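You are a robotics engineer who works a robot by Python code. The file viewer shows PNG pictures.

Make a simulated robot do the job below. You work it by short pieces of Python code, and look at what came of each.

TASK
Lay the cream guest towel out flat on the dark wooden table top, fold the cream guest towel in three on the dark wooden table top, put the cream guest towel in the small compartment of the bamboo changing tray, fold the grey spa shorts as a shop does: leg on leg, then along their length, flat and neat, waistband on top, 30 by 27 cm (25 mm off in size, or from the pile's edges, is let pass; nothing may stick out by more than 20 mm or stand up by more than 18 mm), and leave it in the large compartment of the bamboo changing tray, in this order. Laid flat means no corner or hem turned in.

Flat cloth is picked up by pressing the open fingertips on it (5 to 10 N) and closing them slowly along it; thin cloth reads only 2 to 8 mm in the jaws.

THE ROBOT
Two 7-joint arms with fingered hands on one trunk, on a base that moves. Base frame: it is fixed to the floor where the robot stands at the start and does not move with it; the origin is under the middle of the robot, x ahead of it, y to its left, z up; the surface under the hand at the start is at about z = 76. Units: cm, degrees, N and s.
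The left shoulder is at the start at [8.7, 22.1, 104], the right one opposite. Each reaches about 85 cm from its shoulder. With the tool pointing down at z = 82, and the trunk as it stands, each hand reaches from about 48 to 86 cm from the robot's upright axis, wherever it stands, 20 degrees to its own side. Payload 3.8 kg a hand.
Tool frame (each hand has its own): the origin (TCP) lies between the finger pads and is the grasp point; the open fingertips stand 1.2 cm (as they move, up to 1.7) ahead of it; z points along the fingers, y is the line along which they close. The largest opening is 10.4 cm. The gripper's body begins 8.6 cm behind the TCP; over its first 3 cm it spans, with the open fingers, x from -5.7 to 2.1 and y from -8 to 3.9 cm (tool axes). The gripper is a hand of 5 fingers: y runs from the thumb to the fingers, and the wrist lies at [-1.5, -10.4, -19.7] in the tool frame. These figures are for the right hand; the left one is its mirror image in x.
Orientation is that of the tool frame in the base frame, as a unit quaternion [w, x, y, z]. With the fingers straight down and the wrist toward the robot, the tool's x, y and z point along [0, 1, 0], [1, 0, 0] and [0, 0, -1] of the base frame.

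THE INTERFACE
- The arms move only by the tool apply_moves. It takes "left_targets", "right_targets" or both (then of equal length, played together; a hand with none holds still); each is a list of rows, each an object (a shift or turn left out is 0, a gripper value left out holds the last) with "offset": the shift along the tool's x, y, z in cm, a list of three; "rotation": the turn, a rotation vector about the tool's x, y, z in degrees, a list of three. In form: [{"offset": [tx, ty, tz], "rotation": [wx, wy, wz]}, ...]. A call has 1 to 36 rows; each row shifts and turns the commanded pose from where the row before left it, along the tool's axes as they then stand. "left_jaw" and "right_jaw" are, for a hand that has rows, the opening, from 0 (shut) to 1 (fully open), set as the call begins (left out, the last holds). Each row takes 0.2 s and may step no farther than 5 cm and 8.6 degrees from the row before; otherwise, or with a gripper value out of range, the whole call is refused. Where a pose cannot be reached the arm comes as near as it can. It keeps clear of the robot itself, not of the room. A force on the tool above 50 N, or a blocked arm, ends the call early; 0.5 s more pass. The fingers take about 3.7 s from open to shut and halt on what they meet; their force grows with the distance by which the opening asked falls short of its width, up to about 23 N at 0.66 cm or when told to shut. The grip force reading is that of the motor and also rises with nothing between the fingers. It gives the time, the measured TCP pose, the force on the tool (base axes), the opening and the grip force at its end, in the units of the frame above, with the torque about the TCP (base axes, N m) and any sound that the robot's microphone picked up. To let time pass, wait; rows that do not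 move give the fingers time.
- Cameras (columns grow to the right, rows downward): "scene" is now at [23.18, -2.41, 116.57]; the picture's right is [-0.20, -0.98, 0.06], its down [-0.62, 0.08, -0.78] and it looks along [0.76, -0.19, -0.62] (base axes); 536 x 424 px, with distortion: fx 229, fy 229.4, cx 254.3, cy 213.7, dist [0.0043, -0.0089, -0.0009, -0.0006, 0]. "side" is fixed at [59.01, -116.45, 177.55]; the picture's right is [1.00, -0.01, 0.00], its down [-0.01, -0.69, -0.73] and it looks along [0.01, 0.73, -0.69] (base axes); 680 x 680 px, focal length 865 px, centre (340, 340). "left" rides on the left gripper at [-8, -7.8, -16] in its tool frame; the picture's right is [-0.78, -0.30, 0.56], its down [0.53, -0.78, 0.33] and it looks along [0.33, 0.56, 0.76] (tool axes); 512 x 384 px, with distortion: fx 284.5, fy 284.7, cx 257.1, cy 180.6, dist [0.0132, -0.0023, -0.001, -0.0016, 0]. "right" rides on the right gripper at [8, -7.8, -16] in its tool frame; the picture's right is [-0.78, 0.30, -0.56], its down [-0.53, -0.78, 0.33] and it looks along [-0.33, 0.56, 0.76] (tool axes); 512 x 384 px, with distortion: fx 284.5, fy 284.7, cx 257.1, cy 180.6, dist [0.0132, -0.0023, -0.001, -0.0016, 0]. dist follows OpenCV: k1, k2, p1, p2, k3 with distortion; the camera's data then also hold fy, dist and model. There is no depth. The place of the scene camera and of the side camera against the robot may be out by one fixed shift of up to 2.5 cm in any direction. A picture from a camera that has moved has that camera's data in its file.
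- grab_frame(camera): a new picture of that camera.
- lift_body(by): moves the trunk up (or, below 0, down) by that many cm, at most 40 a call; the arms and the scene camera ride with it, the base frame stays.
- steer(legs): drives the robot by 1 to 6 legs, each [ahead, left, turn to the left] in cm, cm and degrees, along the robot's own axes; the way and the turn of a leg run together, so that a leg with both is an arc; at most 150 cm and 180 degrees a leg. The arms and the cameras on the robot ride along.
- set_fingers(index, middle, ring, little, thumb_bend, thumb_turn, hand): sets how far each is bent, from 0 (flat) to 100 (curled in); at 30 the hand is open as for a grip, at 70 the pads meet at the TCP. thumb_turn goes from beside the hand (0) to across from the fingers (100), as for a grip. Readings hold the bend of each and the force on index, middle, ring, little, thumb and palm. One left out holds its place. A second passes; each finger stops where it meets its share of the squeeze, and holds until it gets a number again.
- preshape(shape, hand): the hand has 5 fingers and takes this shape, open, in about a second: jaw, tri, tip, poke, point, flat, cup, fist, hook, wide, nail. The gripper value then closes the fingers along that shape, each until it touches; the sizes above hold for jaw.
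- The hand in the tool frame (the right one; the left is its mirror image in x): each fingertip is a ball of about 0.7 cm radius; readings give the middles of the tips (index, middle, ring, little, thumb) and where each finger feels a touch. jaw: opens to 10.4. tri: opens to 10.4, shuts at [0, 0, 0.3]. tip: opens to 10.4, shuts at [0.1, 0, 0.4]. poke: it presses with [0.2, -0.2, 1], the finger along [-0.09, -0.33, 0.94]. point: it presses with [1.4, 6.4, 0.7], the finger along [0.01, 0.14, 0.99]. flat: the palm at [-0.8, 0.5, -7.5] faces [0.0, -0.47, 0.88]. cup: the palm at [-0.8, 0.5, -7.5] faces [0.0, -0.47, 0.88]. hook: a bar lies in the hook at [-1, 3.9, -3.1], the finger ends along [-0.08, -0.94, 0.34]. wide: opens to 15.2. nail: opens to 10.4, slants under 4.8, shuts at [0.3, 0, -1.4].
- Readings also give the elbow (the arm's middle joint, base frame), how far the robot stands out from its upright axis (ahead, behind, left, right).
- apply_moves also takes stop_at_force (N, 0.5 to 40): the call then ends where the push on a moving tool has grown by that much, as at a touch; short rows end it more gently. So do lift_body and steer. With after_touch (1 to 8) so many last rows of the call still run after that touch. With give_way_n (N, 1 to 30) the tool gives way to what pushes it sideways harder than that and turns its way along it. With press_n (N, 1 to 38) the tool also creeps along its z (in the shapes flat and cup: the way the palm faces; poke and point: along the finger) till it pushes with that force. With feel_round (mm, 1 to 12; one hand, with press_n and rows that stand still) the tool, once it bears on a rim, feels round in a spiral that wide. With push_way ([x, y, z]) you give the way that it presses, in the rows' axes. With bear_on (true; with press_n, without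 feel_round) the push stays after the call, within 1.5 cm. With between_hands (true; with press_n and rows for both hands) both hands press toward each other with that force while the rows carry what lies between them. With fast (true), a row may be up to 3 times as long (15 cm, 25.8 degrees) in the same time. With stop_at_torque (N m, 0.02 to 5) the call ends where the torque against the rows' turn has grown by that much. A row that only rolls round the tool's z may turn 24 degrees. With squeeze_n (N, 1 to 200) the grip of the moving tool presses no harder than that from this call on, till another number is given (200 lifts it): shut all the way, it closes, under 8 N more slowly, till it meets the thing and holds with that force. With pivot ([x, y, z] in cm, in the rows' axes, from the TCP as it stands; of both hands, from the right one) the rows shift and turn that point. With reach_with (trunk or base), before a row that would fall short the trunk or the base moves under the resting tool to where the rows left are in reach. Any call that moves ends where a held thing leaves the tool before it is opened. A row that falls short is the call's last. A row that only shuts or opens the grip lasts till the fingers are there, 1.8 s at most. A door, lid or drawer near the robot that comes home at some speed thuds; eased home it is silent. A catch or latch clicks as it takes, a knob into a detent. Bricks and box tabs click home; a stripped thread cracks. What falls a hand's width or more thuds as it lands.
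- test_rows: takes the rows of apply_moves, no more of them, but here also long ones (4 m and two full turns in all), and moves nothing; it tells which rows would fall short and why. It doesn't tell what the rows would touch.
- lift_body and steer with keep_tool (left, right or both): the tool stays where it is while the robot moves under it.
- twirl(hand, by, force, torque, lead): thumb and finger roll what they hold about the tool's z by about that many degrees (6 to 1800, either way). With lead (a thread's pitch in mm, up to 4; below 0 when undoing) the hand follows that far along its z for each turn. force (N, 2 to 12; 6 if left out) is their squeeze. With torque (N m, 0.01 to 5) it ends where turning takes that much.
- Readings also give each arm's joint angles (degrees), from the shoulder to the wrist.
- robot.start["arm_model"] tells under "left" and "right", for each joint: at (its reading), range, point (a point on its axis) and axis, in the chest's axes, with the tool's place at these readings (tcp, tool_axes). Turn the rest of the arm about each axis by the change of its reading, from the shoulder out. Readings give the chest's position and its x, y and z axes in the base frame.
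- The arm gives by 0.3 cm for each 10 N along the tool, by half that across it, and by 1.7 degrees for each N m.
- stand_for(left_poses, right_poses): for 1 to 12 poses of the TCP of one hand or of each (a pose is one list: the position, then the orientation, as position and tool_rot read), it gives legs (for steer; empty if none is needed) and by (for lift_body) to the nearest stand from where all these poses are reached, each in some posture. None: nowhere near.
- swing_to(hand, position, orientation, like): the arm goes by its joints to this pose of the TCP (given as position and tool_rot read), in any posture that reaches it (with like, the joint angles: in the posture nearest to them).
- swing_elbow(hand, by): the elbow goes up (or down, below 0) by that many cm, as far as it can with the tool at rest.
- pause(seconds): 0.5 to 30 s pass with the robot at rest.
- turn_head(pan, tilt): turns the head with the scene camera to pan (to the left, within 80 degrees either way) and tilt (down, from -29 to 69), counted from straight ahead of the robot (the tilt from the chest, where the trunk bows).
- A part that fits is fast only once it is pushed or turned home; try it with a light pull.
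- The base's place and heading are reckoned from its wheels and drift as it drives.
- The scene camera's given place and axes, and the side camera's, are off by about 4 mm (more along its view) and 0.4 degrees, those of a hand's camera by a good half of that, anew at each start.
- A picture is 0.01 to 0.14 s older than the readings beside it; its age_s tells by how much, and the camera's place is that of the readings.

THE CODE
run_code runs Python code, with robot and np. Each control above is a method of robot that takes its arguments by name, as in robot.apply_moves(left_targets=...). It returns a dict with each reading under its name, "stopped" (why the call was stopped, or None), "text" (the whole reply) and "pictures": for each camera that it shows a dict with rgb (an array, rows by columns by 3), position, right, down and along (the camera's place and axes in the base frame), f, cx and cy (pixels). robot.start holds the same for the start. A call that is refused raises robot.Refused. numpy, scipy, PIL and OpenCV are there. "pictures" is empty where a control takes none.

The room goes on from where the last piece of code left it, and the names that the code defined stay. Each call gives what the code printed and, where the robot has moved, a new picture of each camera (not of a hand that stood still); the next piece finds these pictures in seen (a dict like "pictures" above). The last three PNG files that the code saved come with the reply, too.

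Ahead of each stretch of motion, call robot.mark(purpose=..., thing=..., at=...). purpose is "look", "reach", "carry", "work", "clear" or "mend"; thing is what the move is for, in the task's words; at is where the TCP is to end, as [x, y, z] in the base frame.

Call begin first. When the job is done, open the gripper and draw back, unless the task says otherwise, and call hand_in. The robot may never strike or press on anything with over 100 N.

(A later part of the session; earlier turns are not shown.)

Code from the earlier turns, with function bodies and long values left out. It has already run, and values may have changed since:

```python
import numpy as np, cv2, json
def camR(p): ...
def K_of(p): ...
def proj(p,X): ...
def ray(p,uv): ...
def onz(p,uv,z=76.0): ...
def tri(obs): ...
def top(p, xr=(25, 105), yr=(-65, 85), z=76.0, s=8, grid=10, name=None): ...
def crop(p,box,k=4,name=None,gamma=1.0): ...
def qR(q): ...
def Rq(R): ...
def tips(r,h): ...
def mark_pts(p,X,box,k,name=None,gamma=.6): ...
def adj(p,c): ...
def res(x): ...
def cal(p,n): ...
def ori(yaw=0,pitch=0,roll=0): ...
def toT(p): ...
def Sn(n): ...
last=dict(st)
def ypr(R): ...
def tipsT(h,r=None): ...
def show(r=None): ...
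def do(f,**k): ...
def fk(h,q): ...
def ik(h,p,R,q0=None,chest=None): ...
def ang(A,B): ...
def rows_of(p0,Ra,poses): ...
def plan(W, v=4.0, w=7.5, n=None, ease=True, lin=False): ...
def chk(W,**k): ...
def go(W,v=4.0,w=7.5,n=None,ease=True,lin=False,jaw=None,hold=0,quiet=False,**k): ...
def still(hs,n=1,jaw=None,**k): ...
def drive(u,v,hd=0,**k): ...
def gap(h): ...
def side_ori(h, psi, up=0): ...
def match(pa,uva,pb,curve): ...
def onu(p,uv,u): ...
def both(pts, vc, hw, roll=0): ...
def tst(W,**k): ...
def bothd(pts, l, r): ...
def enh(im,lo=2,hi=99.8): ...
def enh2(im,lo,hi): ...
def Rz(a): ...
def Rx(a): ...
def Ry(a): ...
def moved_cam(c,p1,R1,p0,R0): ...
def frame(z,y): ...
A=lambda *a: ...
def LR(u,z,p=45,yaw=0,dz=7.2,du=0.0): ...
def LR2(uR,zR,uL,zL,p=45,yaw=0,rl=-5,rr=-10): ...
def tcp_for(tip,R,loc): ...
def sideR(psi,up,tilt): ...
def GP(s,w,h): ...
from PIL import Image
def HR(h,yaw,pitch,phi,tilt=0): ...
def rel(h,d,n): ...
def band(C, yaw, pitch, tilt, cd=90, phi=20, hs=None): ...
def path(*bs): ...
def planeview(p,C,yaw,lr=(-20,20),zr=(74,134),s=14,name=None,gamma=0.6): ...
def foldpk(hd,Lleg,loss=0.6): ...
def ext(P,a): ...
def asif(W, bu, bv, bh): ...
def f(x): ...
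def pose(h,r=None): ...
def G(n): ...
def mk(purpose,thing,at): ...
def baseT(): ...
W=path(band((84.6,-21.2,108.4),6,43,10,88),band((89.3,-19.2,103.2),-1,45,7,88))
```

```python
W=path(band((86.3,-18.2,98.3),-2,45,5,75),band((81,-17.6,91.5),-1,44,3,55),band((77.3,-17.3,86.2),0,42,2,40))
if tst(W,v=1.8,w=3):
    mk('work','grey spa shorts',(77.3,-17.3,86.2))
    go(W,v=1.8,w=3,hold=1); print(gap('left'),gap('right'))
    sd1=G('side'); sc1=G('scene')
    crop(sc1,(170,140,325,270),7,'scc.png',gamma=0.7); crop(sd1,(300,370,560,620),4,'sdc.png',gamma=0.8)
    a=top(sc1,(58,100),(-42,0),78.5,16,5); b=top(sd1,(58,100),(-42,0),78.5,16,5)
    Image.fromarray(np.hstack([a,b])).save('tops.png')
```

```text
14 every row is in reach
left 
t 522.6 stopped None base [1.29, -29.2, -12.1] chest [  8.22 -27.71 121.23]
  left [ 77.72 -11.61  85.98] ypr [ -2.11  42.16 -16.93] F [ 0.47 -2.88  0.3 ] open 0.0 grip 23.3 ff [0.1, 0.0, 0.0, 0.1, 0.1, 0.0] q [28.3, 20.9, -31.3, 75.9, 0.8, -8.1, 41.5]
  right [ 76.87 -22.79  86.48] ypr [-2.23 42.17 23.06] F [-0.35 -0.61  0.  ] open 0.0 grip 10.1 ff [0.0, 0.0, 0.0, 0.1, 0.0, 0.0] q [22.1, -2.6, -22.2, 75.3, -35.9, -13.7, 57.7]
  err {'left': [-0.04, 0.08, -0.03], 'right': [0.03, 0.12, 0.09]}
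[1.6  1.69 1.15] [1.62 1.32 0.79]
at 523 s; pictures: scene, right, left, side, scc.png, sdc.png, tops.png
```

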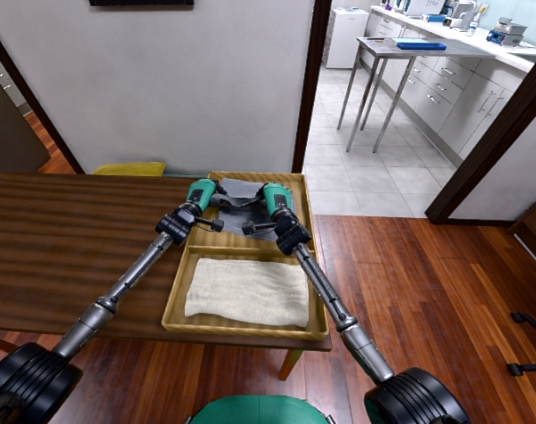

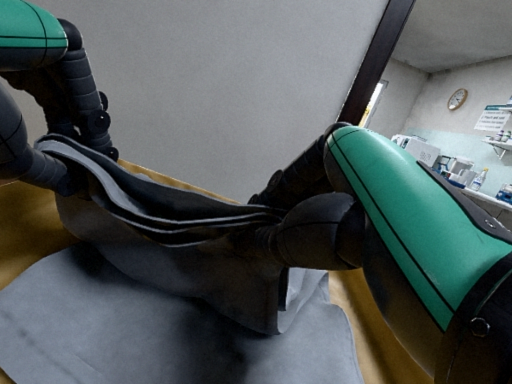

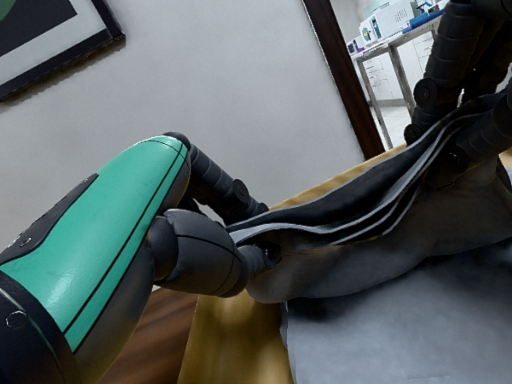

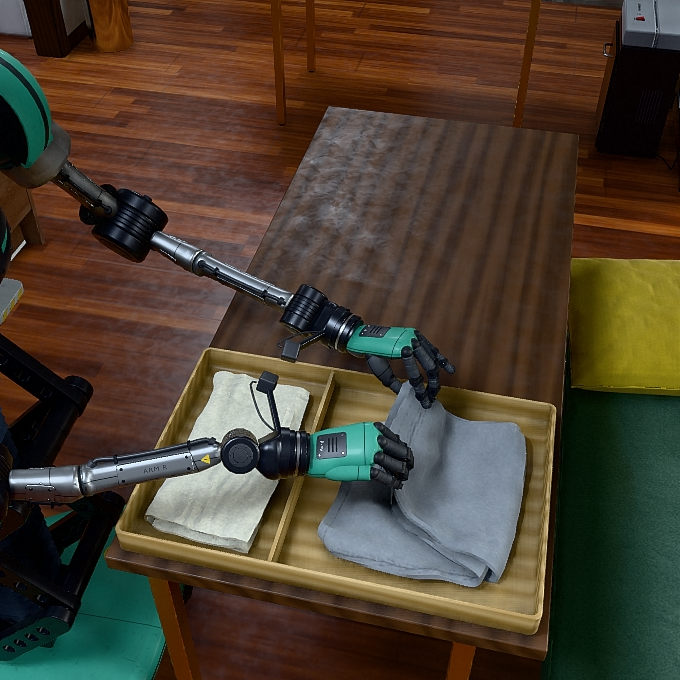

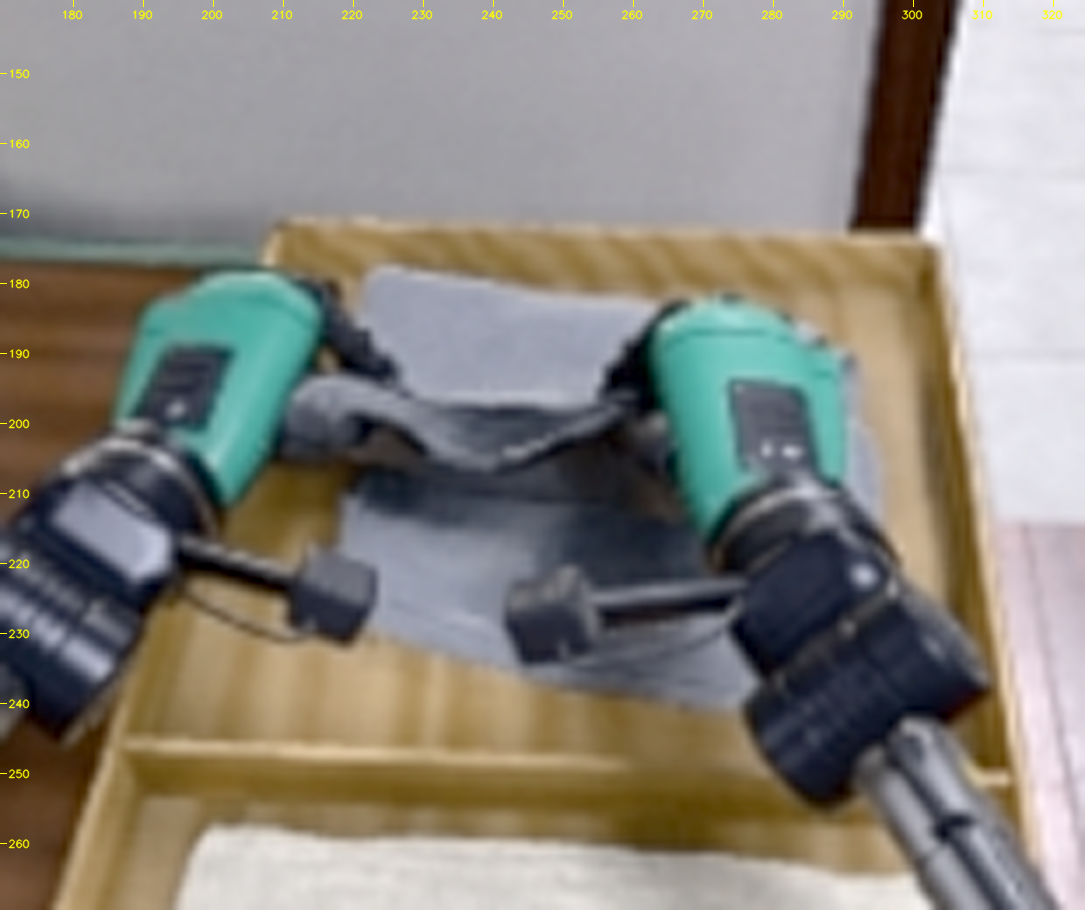

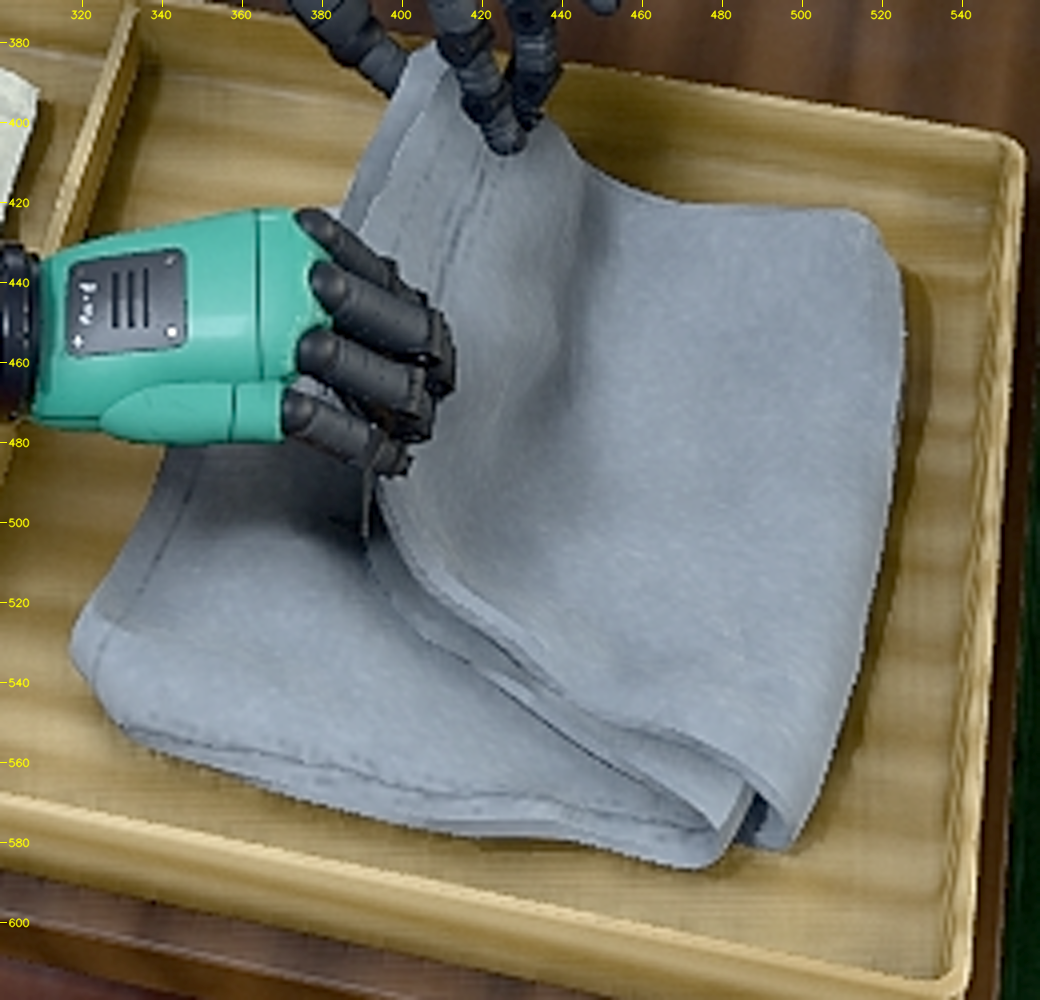

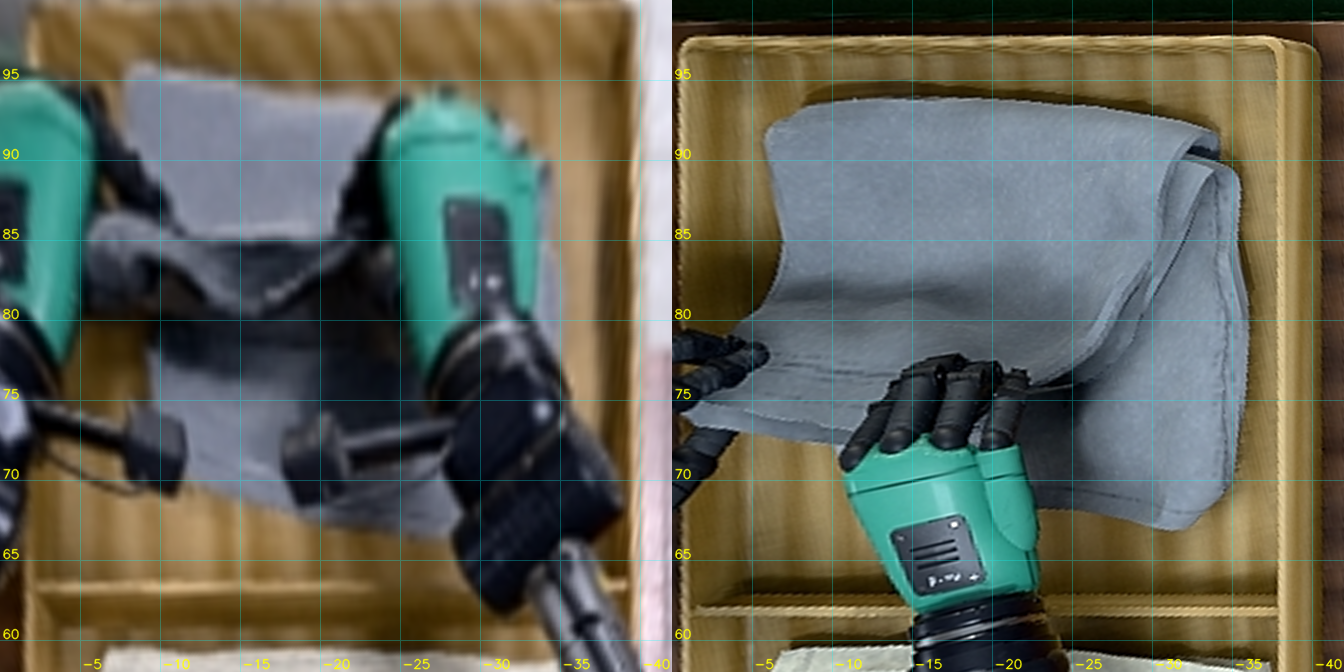

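```python
print('fold L top',tri([(sc1,(223,178)),(sd1,(516,424))]))
print('hem inner',onz(sc1,[(217.5,228)],77.3),onz(sd1,[(378,424)],77.3))
print('fold R',onz(sd1,[(497,581),(476,586)],77.2), onz(sd1,[(497,581),(476,586)],78))
for z in(78,79,80): print(z,np.round(onz(sd1,[(525,440),(525,460),(521,495),(513,540),(503,570),(515,423),(470,420)],z)[:,:2],1).tolist())
for z in(78,79,80,81): print('sc',z,np.round(onz(sc1,[(223,177.5),(240,180),(260,182.5),(221,185)],z)[:,:2],1).tolist())
def meas(P):
    P=np.array(P,float); e=lambda a:(np.ptp(P@[np.cos(np.radians(a)),np.sin(np.radians(a))]),np.ptp(P@[-np.sin(np.radians(a)),np.cos(np.radians(a))]))
    aa=np.arange(-45,45,.5); am=aa[np.argmin([np.prod(e(a)) for a in aa])]
    print('min',am,np.round(e(am),1),' | ',' '.join('%d: %.1fx%.1f'%(a,*e(a)) for a in(4,2,0,-3,-6,-9,-12)))
base=[(71,-9.5),(68.5,-20),(66.8,-30.5),(69,-34.2),(78,-35.2),(88,-34.7),(89.7,-34.2)]
fold=np.array([(91.7,-33.3),(93,-27),(93.8,-18),(93.8,-10),(92.5,-8)])
for df,bc in[(0,(69.8,-8.3)),(0.7,(69.8,-8.3)),(1.2,(70.8,-8.3)),(1.2,(70.8,-7)),(1.2,(70.8,-6.2))]:
    print(df,bc,end=' '); meas(base+(fold+[df,0]).tolist()+[bc])
```

```text
fold L top (array([91.67, -8.99, 81.69]), [array([-0.1, -0.1]), array([-0.1,  0.3])])
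hem inner [[71.45 -9.77 77.3 ]] [[71.1 -9.9 77.3]]
fold R [[ 91.82 -33.09  77.2 ]
 [ 89.19 -34.47  77.2 ]] [[ 91.77 -33.59  78.  ]
 [ 89.16 -34.96  78.  ]]
78 [[93.5, -8.5], [93.8, -12.4], [93.8, -18.9], [93.3, -26.8], [92.4, -31.8], [91.8, -5.4], [84.9, -6.4]]
79 [[93.5, -9.4], [93.7, -13.2], [93.7, -19.7], [93.2, -27.5], [92.3, -32.4], [91.7, -6.3], [84.9, -7.3]]
80 [[93.4, -10.2], [93.7, -14.0], [93.6, -20.5], [93.1, -28.2], [92.2, -33.1], [91.6, -7.2], [84.9, -8.2]]
sc 78 [[96.6, -7.9], [95.4, -14.8], [94.3, -22.6], [92.0, -7.8]]
sc 79 [[95.4, -8.2], [94.2, -14.9], [93.1, -22.6], [90.8, -8.1]]
sc 80 [[94.1, -8.5], [92.9, -15.1], [91.8, -22.7], [89.6, -8.4]]
sc 81 [[92.8, -8.8], [91.6, -15.3], [90.6, -22.7], [88.4, -8.7]]
0 (69.8, -8.3) min -5.0 [25.8 28.4]  |  4: 28.4x27.6 2: 27.7x27.2 0: 27.0x27.2 -3: 26.3x27.9 -6: 25.7x28.6 -9: 25.8x29.6 -12: 26.6x30.5
0.7 (69.8, -8.3) min -5.0 [26.5 28.4]  |  4: 29.1x27.6 2: 28.4x27.2 0: 27.7x27.2 -3: 27.0x28.0 -6: 26.4x28.6 -9: 26.5x29.7 -12: 27.3x30.7
1.2 (70.8, -8.3) min 0.0 [28.2 27.2]  |  4: 29.6x27.5 2: 28.9x27.1 0: 28.2x27.2 -3: 27.5x28.0 -6: 26.9x28.7 -9: 26.5x29.7 -12: 26.8x30.8
1.2 (70.8, -7) min -5.0 [27.  28.5]  |  4: 29.6x28.8 2: 28.9x28.4 0: 28.2x28.2 -3: 27.5x28.0 -6: 26.9x28.7 -9: 26.5x29.7 -12: 27.1x30.8
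1.2 (70.8, -6.2) min -5.0 [27.  28.5]  |  4: 29.6x29.6 2: 28.9x29.2 0: 28.2x29.0 -3: 27.5x28.6 -6: 26.9x28.7 -9: 26.5x29.7 -12: 27.3x30.8
at 523 s; pictures: none, as the robot has not moved
```

```python
W=path(band((75.6,-16.7,84),0,42,2,30),band((74.2,-16.3,81.6),1,42,2,20))
if tst(W,v=1.2,w=3):
    mk('work','grey spa shorts',(74.2,-16.3,81.6))
    go(W,v=1.2,w=3,hold=1); print(gap('left'),gap('right'))
    print(np.round(tipsT('left'),1)); print(np.round(tipsT('right'),1))
    sd1=G('side'); sc1=G('scene')
    crop(sd1,(240,350,560,620),4,'sdc.png',gamma=0.8)
    a=top(sc1,(58,100),(-42,0),79,16,5); b=top(sd1,(58,100),(-42,0),79,16,5)
    Image.fromarray(np.hstack([a,b])).save('tops.png')
```

```text
7 every row is in reach
left 
t 525.2 stopped None base [1.29, -29.2, -12.1] chest [  8.2  -27.72 121.27]
  left [ 74.77 -10.63  81.62] ypr [ -0.97  41.99 -17.35] F [ 0.31 -3.03  0.5 ] open 0.0 grip 22.8 ff [0.0, 0.0, 0.0, 0.1, 0.0, 0.0] q [20.9, 18.9, -26.4, 75.6, -2.5, -3.1, 39.6]
  right [ 73.65 -21.96  81.61] ypr [-0.9  41.66 22.93] F [-0.21 -0.37  0.7 ] open 0.0 grip 10.1 ff [0.1, 0.0, 0.1, 0.0, 0.1, 0.0] q [16.7, -4.3, -21.2, 72.9, -57.5, -8.2, 75.8]
  err {'left': [0.11, 0.06, 0.03], 'right': [-0.09, -0.05, 0.0]}
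[1.6  1.69 1.15] [1.62 1.32 0.79]
[[ 75.3 -11.4  81.8]
 [ 75.7  -9.8  81.4]
 [ 75.3  -8.   81.1]
 [ 77.9  -6.2  84.4]
 [ 74.1 -10.8  80.7]]
[[ 74.2 -21.3  81.8]
 [ 74.5 -22.8  81. ]
 [ 74.1 -24.5  80.7]
 [ 74.1 -26.3  81.3]
 [ 73.2 -21.8  80.6]]
at 525 s; pictures: scene, right, left, side, sdc.png, tops.png
```

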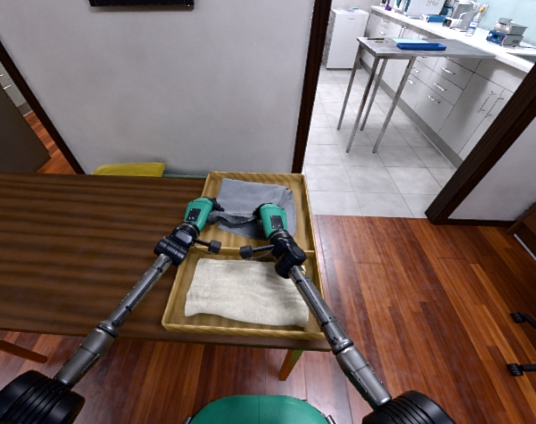

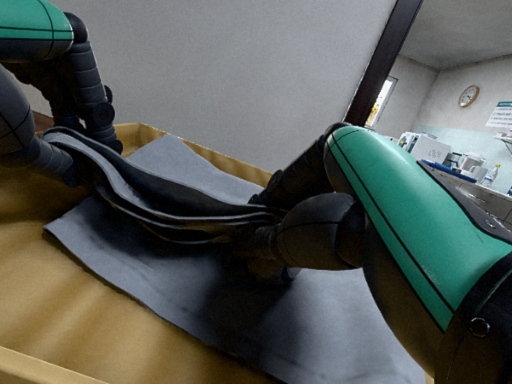

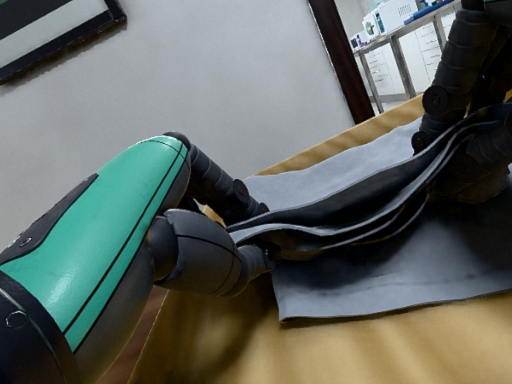

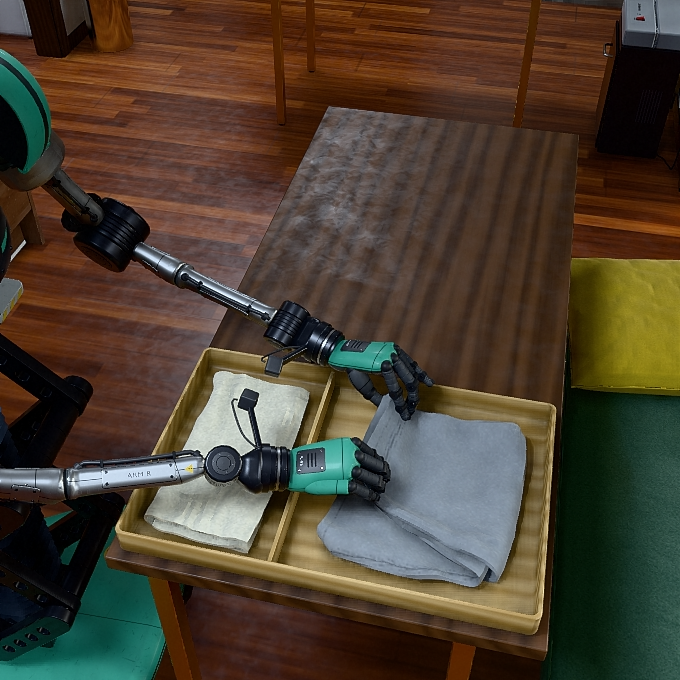

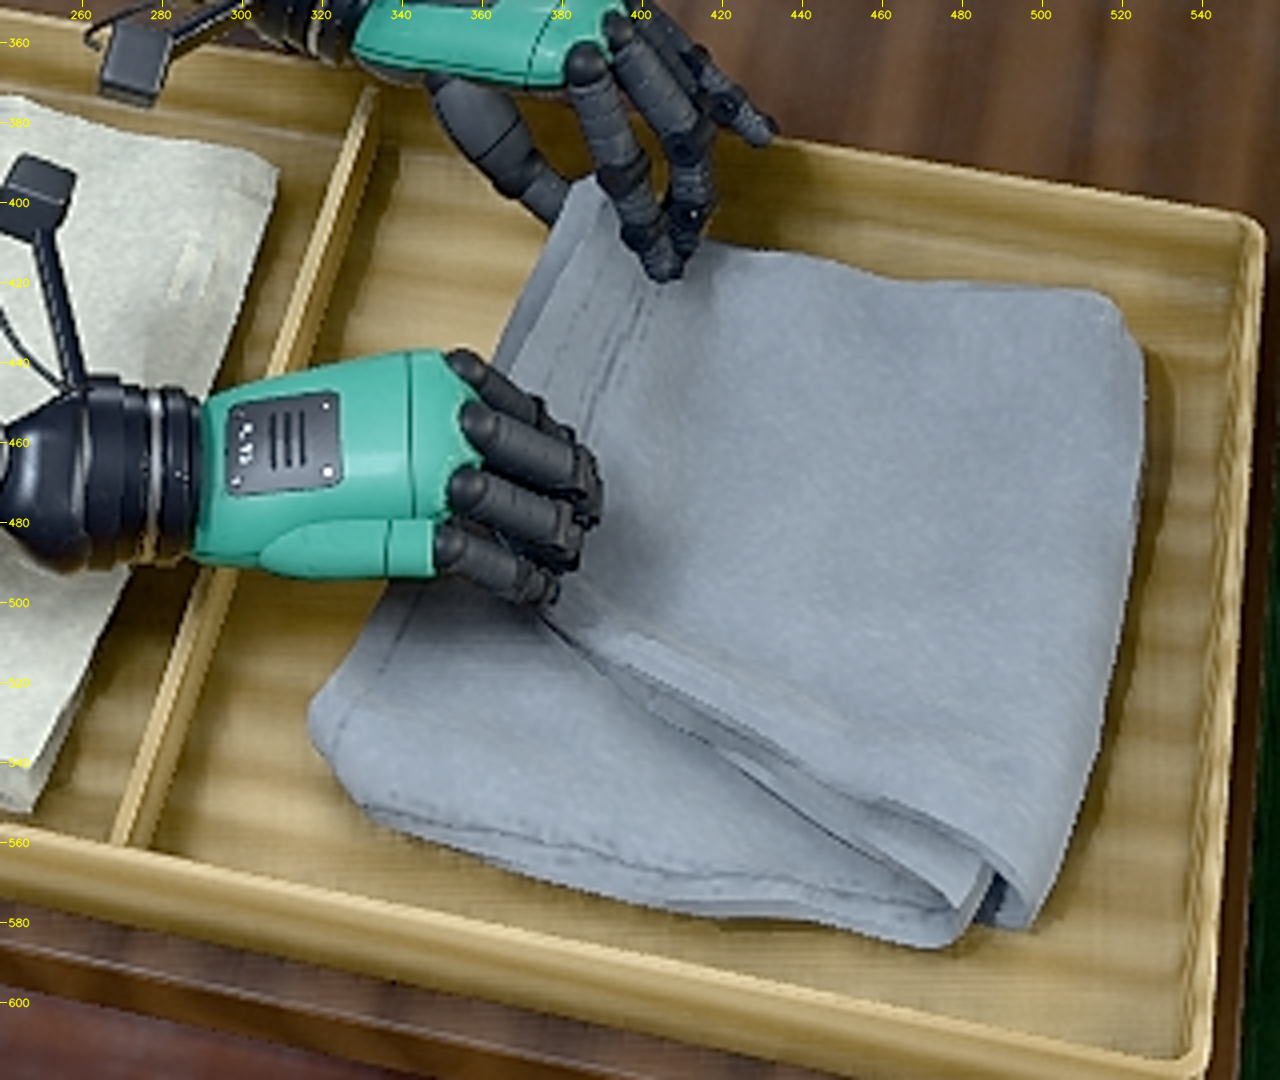

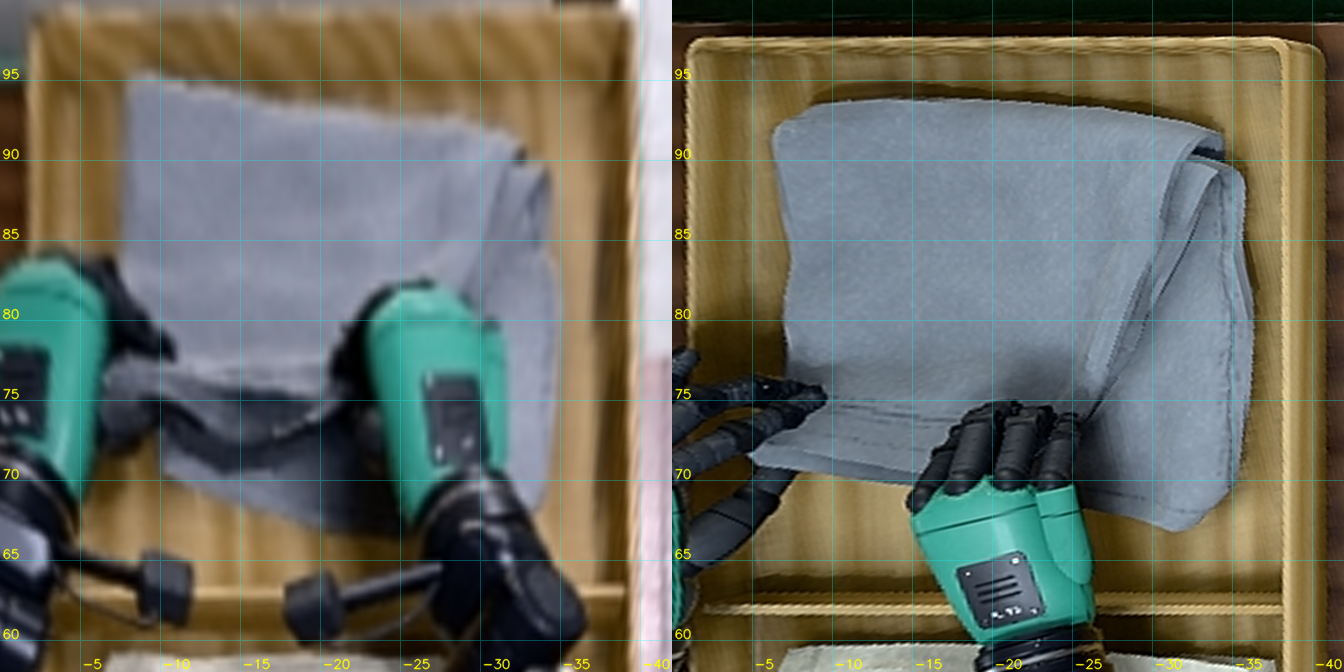

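```python
W1=path(band((73.9,-16.3,81.7),1,42,2,20))
W2=path(band((71,-16.3,81.9),1,40,2,20),band((68.3,-16.3,83),1,37,2,20),band((66.8,-16.3,86.5),1,33,2,20,hs=7),band((66,-18,93),1,30,0,20,phi=12,hs=14))
mk('clear','grey spa shorts',(66,-18,93))
if tst(W2,v=1.6):
    go(W1,n=6,ease=False,jaw={'left':0.33,'right':0.33},quiet=True)
    print(last['left_opening'],last['right_opening'],last['left_ft_force'],last['right_ft_force'])
    go(W2,v=1.8,w=4,stop_at_force=None) if False else go(W2,v=1.8,w=4)
    sd1=G('side'); sc1=G('scene')
    crop(sd1,(280,370,560,620),4,'sdc.png',gamma=0.8)
    a=top(sc1,(58,100),(-42,0),79,16,5); b=top(sd1,(58,100),(-42,0),79,16,5)
    Image.fromarray(np.hstack([a,b])).save('tops.png')
```

```text
16 every row is in reach
left 
3.48 3.51 [-0.2, -3.0, 0.5] [0.1, -0.7, 0.2]
t 530.4 stopped None base [1.29, -29.2, -12.1] chest [  8.21 -27.71 121.19]
  left [66.26 -4.01 92.84] ypr [  1.39  29.99 -12.03] F [ 0.29 -2.2   0.9 ] open 3.48 grip 0.0 ff [0.0, 0.0, 0.0, 0.0, 0.0, 0.1] q [12.6, 43.1, -21.4, 115.4, 12.7, -39.7, 44.7]
  right [ 65.66 -31.96  93.27] ypr [ 1.   30.02 11.87] F [ 0.13 -0.48  0.2 ] open 3.51 grip 0.0 ff [0.0, 0.0, 0.0, 0.1, 0.0, 0.1] q [18.7, 30.8, -35.9, 118.7, -9.3, -55.1, 56.7]
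  err {'left': [-0.06, -0.02, 0.05], 'right': [-0.02, 0.05, 0.06]}
at 530 s; pictures: scene, right, left, side, sdc.png, tops.png
```

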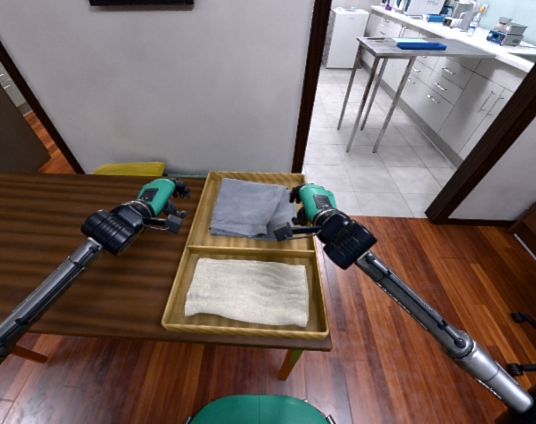

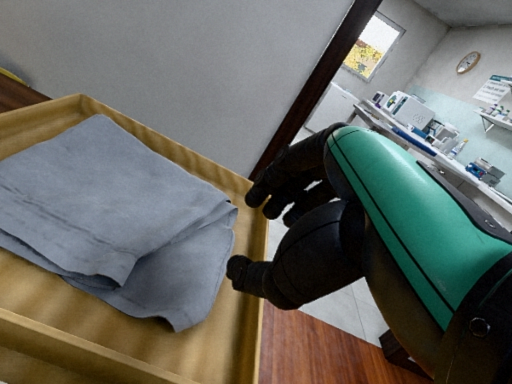

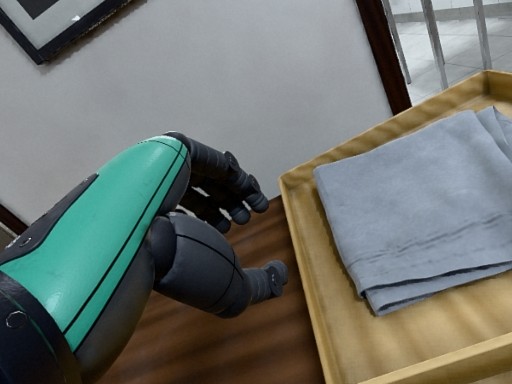

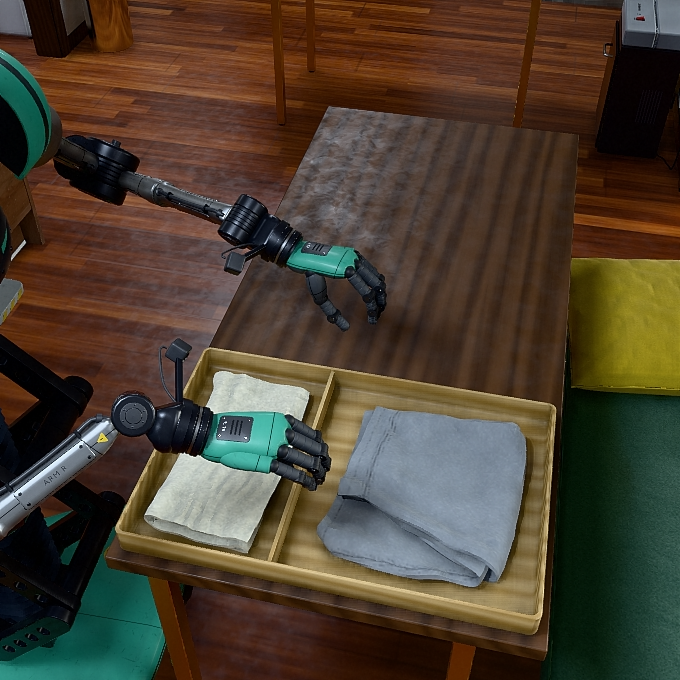

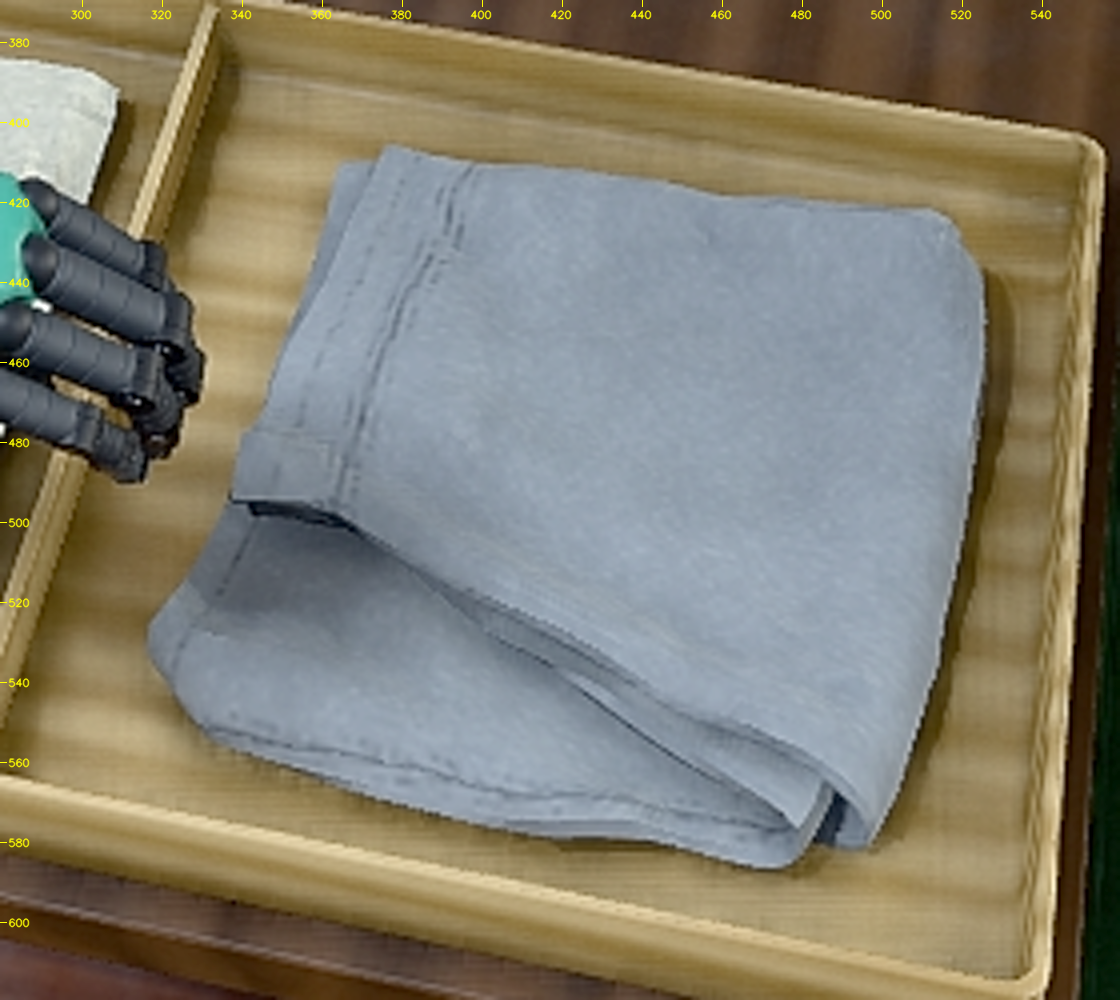

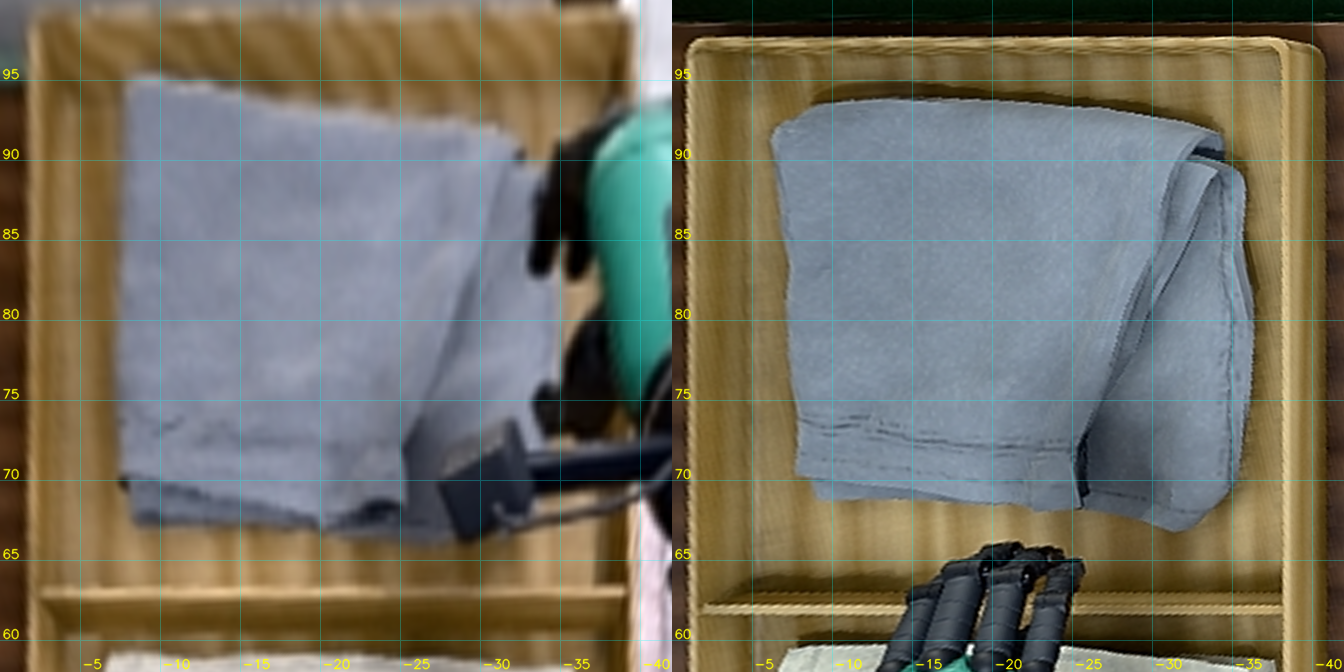

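```python
L=G('left'); Rr=G('right')
crop(L,(270,60,512,340),4,'l.png',gamma=0.8); crop(Rr,(0,85,270,360),4,'r.png',gamma=0.8)
a=top(L,(58,100),(-42,0),78,16,5); b=top(Rr,(58,100),(-42,0),78,16,5)
Image.fromarray(np.hstack([a,b])).save('tops.png')
```

```text
at 530 s; pictures: l.png, r.png, tops.png
```

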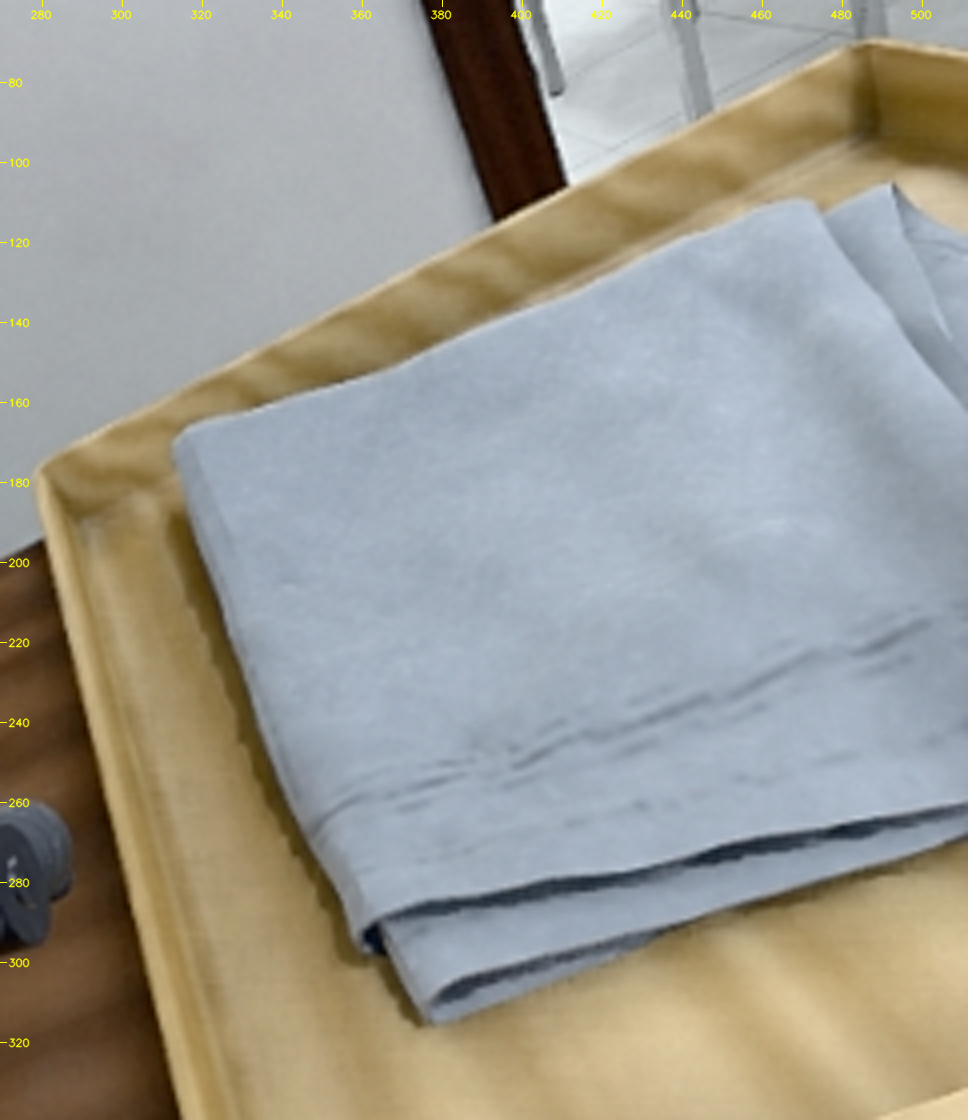

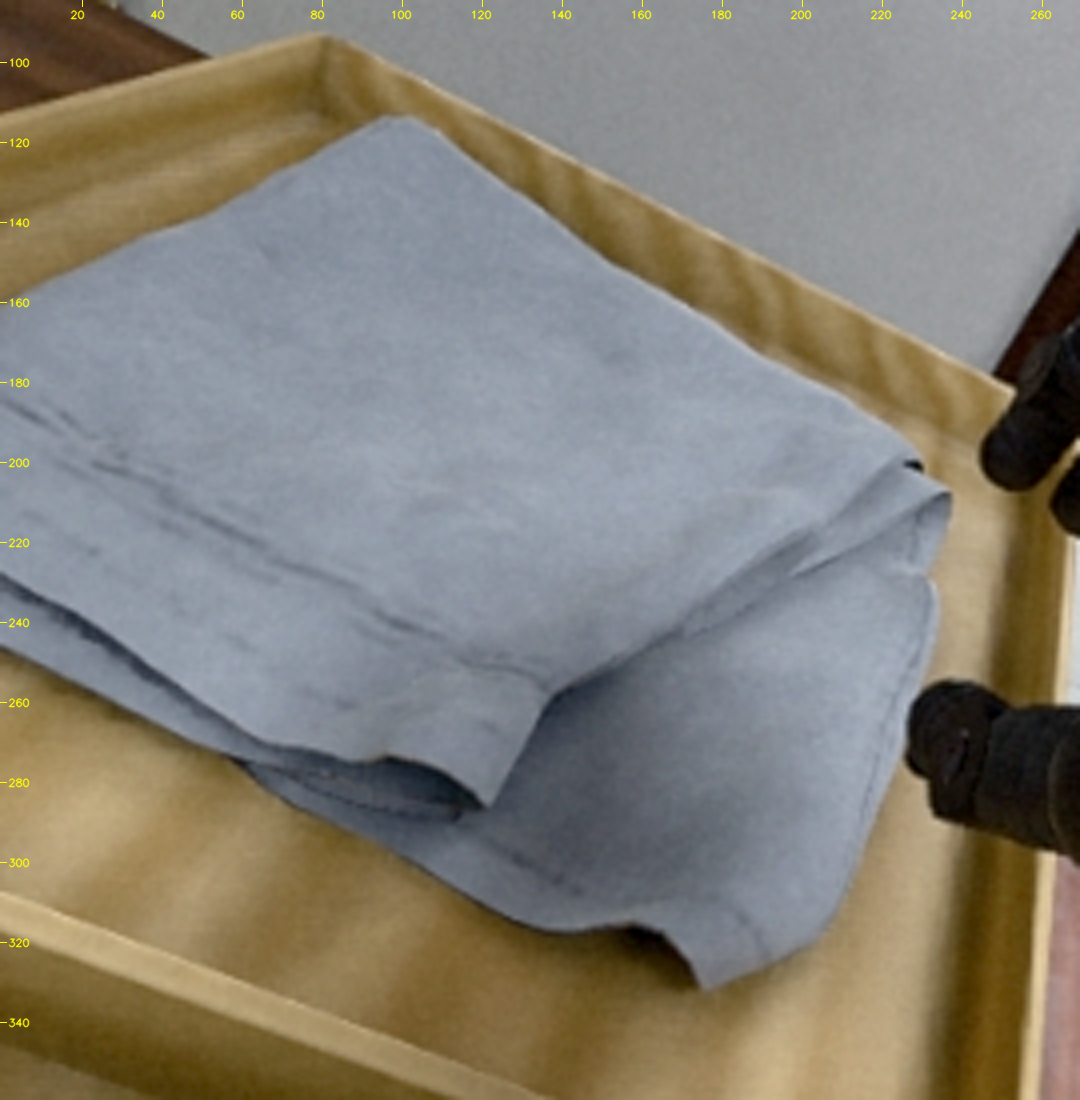

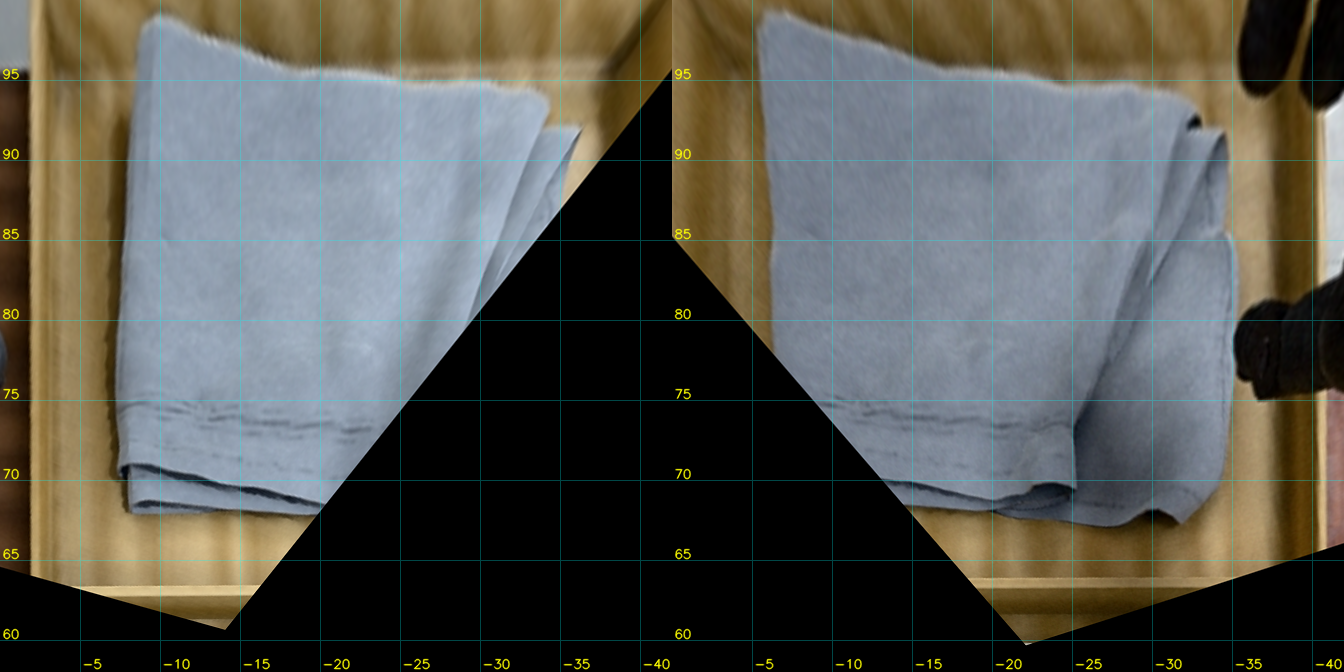

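```python
FT={'left':np.array([[-1.3,9.4,-2.2],[1,10,-1.3],[3.2,9.3,-2.1],[5.4,7.2,-3.2],[-4.4,5.4,-4.5]])}; FT['right']=FT['left']*A(-1,1,1)
def flatpose(h,mid,yaw,pitch):
    R=ori(yaw,pitch,0); return tcp_for(mid,R,FT[h][1]),R
PL=flatpose('left',(93.8,-10.4,78.5),-2,24); PR=flatpose('right',(93.3,-25.2,78.5),17,24)
for h,(p,R) in(('left',PL),('right',PR)):
    s=1 if h=='left' else -1
    print(h,np.round(p+FT[h]@R.T,1).tolist(),'cam',np.round(p+R@A(-8*s,-7.8,-16),1),'wrist',np.round(p+R@A(1.5*s,-10.4,-19.7),1),'palm',np.round(p+R@A(.8*s,.5,-7.5),1))
up=A(0,0,6)
W={'left':[(PL[0]+up,PL[1]),PL],'right':[(PR[0]+up,PR[1]),PR]}
rows,PO=plan(W,4,7.5,None,True,False)
print(robot.test_rows(**{h+'_targets':r for h,r in rows.items()})['text'][:900])
```

```text
left [[92.8, -12.7, 79.1], [93.8, -10.4, 78.5], [92.9, -8.2, 78.9], [90.6, -5.9, 79.1], [88.1, -15.6, 79.6]] cam [ 71.3 -18.6  84.7] wrist [67.7 -9.  87. ] palm [ 82.6 -10.2  80.3]
right [[91.8, -23.3, 79.1], [93.3, -25.2, 78.5], [93.0, -27.6, 78.9], [91.4, -30.4, 79.1], [86.5, -21.6, 79.6]] cam [ 69.4 -23.1  84.7] wrist [ 68.5 -33.3  87. ] palm [ 82.5 -28.3  80.3]
left hand would fall short: row 9, 10 (row 9: the arm is stretched; short by 2.0 cm and 0.0 degrees; the last pose is in reach with the trunk moved by -10.0 cm; with reach_with the robot looks for a place from which the rows are in reach)
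right hand would fall short: row 9, 10 (row 9: the arm is stretched; short by 2.4 cm and 0.0 degrees; the last pose is in reach with the trunk moved by -10.0 cm; with reach_with the robot looks for a place from which the rows are in reach)
left fingertips at the last pose, as now bent (base frame): [[78.4, -35.3, 73.8], [78.9, -33.7, 73.8], [79.3, -32.0, 74.2], [79.4, -30.6, 75.4], [74.3, -33.4, 71.9]]
right fingertips at the last pose, as now bent (base frame): [[74.3, -48.4, 73.9], [74.3, -50.1, 73.9], [74.3, -51.7, 74.3], [74.0, -53.3, 75.5], [69.8, -49.1, 72.0]]
at 530 s; pictures: scene, side
```

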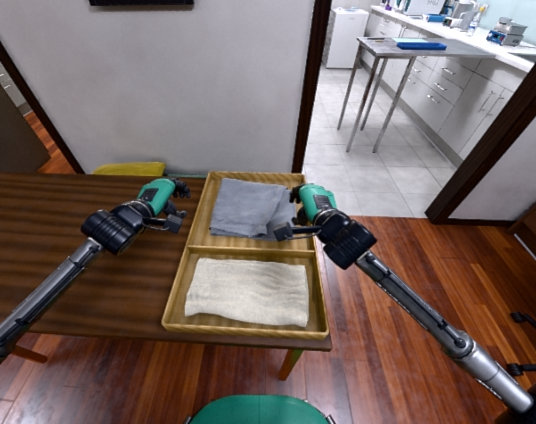

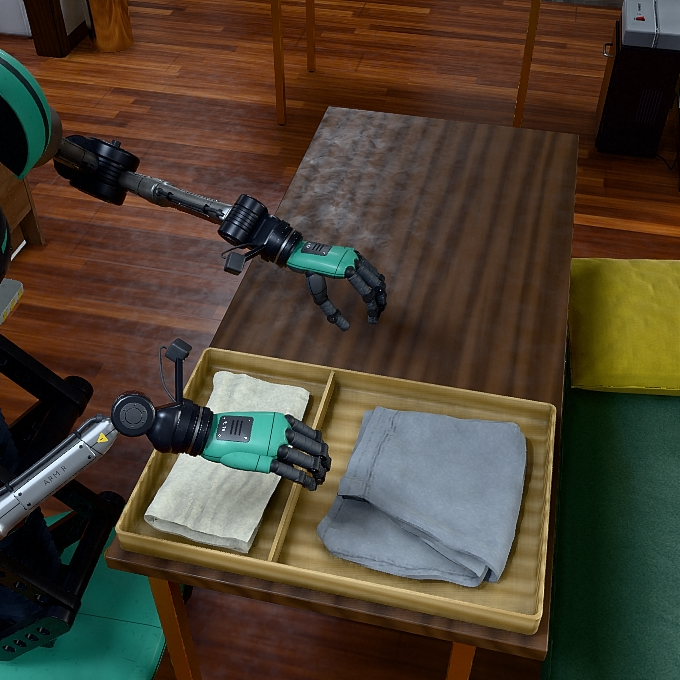

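```python
crop(sd1,(0,300,240,680),3,'sdc.png',gamma=0.5)
crop(sc1,(160,320,360,424),6,'scc.png',gamma=0.7)
print('leg foot',onz(sc1,[(283,379)],0))
for z in(15,20,25,30): print(z,onz(sc1,[(255,395),(290,396),(320,410)],z))
print([l for l in last['text'].split('\n') if 'stands' in l], baseT())
print({k:(v if not isinstance(v,(dict,list)) else '...') for k,v in robot.start.items() if k!='text'}.keys())
```

```text
leg foot [[ 43.36 -36.93   0.  ]]
15 [[ 35.31 -23.86  15.  ]
 [ 35.7  -38.15  15.  ]
 [ 31.85 -49.79  15.  ]]
20 [[ 34.87 -23.86  20.  ]
 [ 35.25 -37.55  20.  ]
 [ 31.56 -48.7   20.  ]]
25 [[ 34.44 -23.86  25.  ]
 [ 34.8  -36.95  25.  ]
 [ 31.27 -47.61  25.  ]]
30 [[ 34.   -23.87  30.  ]
 [ 34.34 -36.35  30.  ]
 [ 30.98 -46.52  30.  ]]
['stands out: [60.0, 34.0, 49.0, 43.0]'] (array([ 11.46, -26.16,   0.  ]), np.float64(3.1526470874947425))
dict_keys(['stopped', 't', 'left_position', 'left_tool_rot', 'left_ft_force', 'left_wrist_torque', 'left_opening', 'left_grip_force', 'left_shape', 'left_bend', 'left_finger forces', 'left_fingertips', 'left_joint angles', 'left_elbow', 'right_position', 'right_tool_rot', 'right_ft_force', 'right_wrist_torque', 'right_opening', 'right_grip_force', 'right_shape', 'right_bend', 'right_finger forces', 'right_fingertips', 'right_joint angles', 'right_elbow', 'trunk travel left (down, up)', 'robot x, y, heading', 'stands out', 'chest position', 'chest axes', 'head pan, tilt', 'pictures', 'arm_model'])
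at 530 s; pictures: sdc.png, scc.png
```

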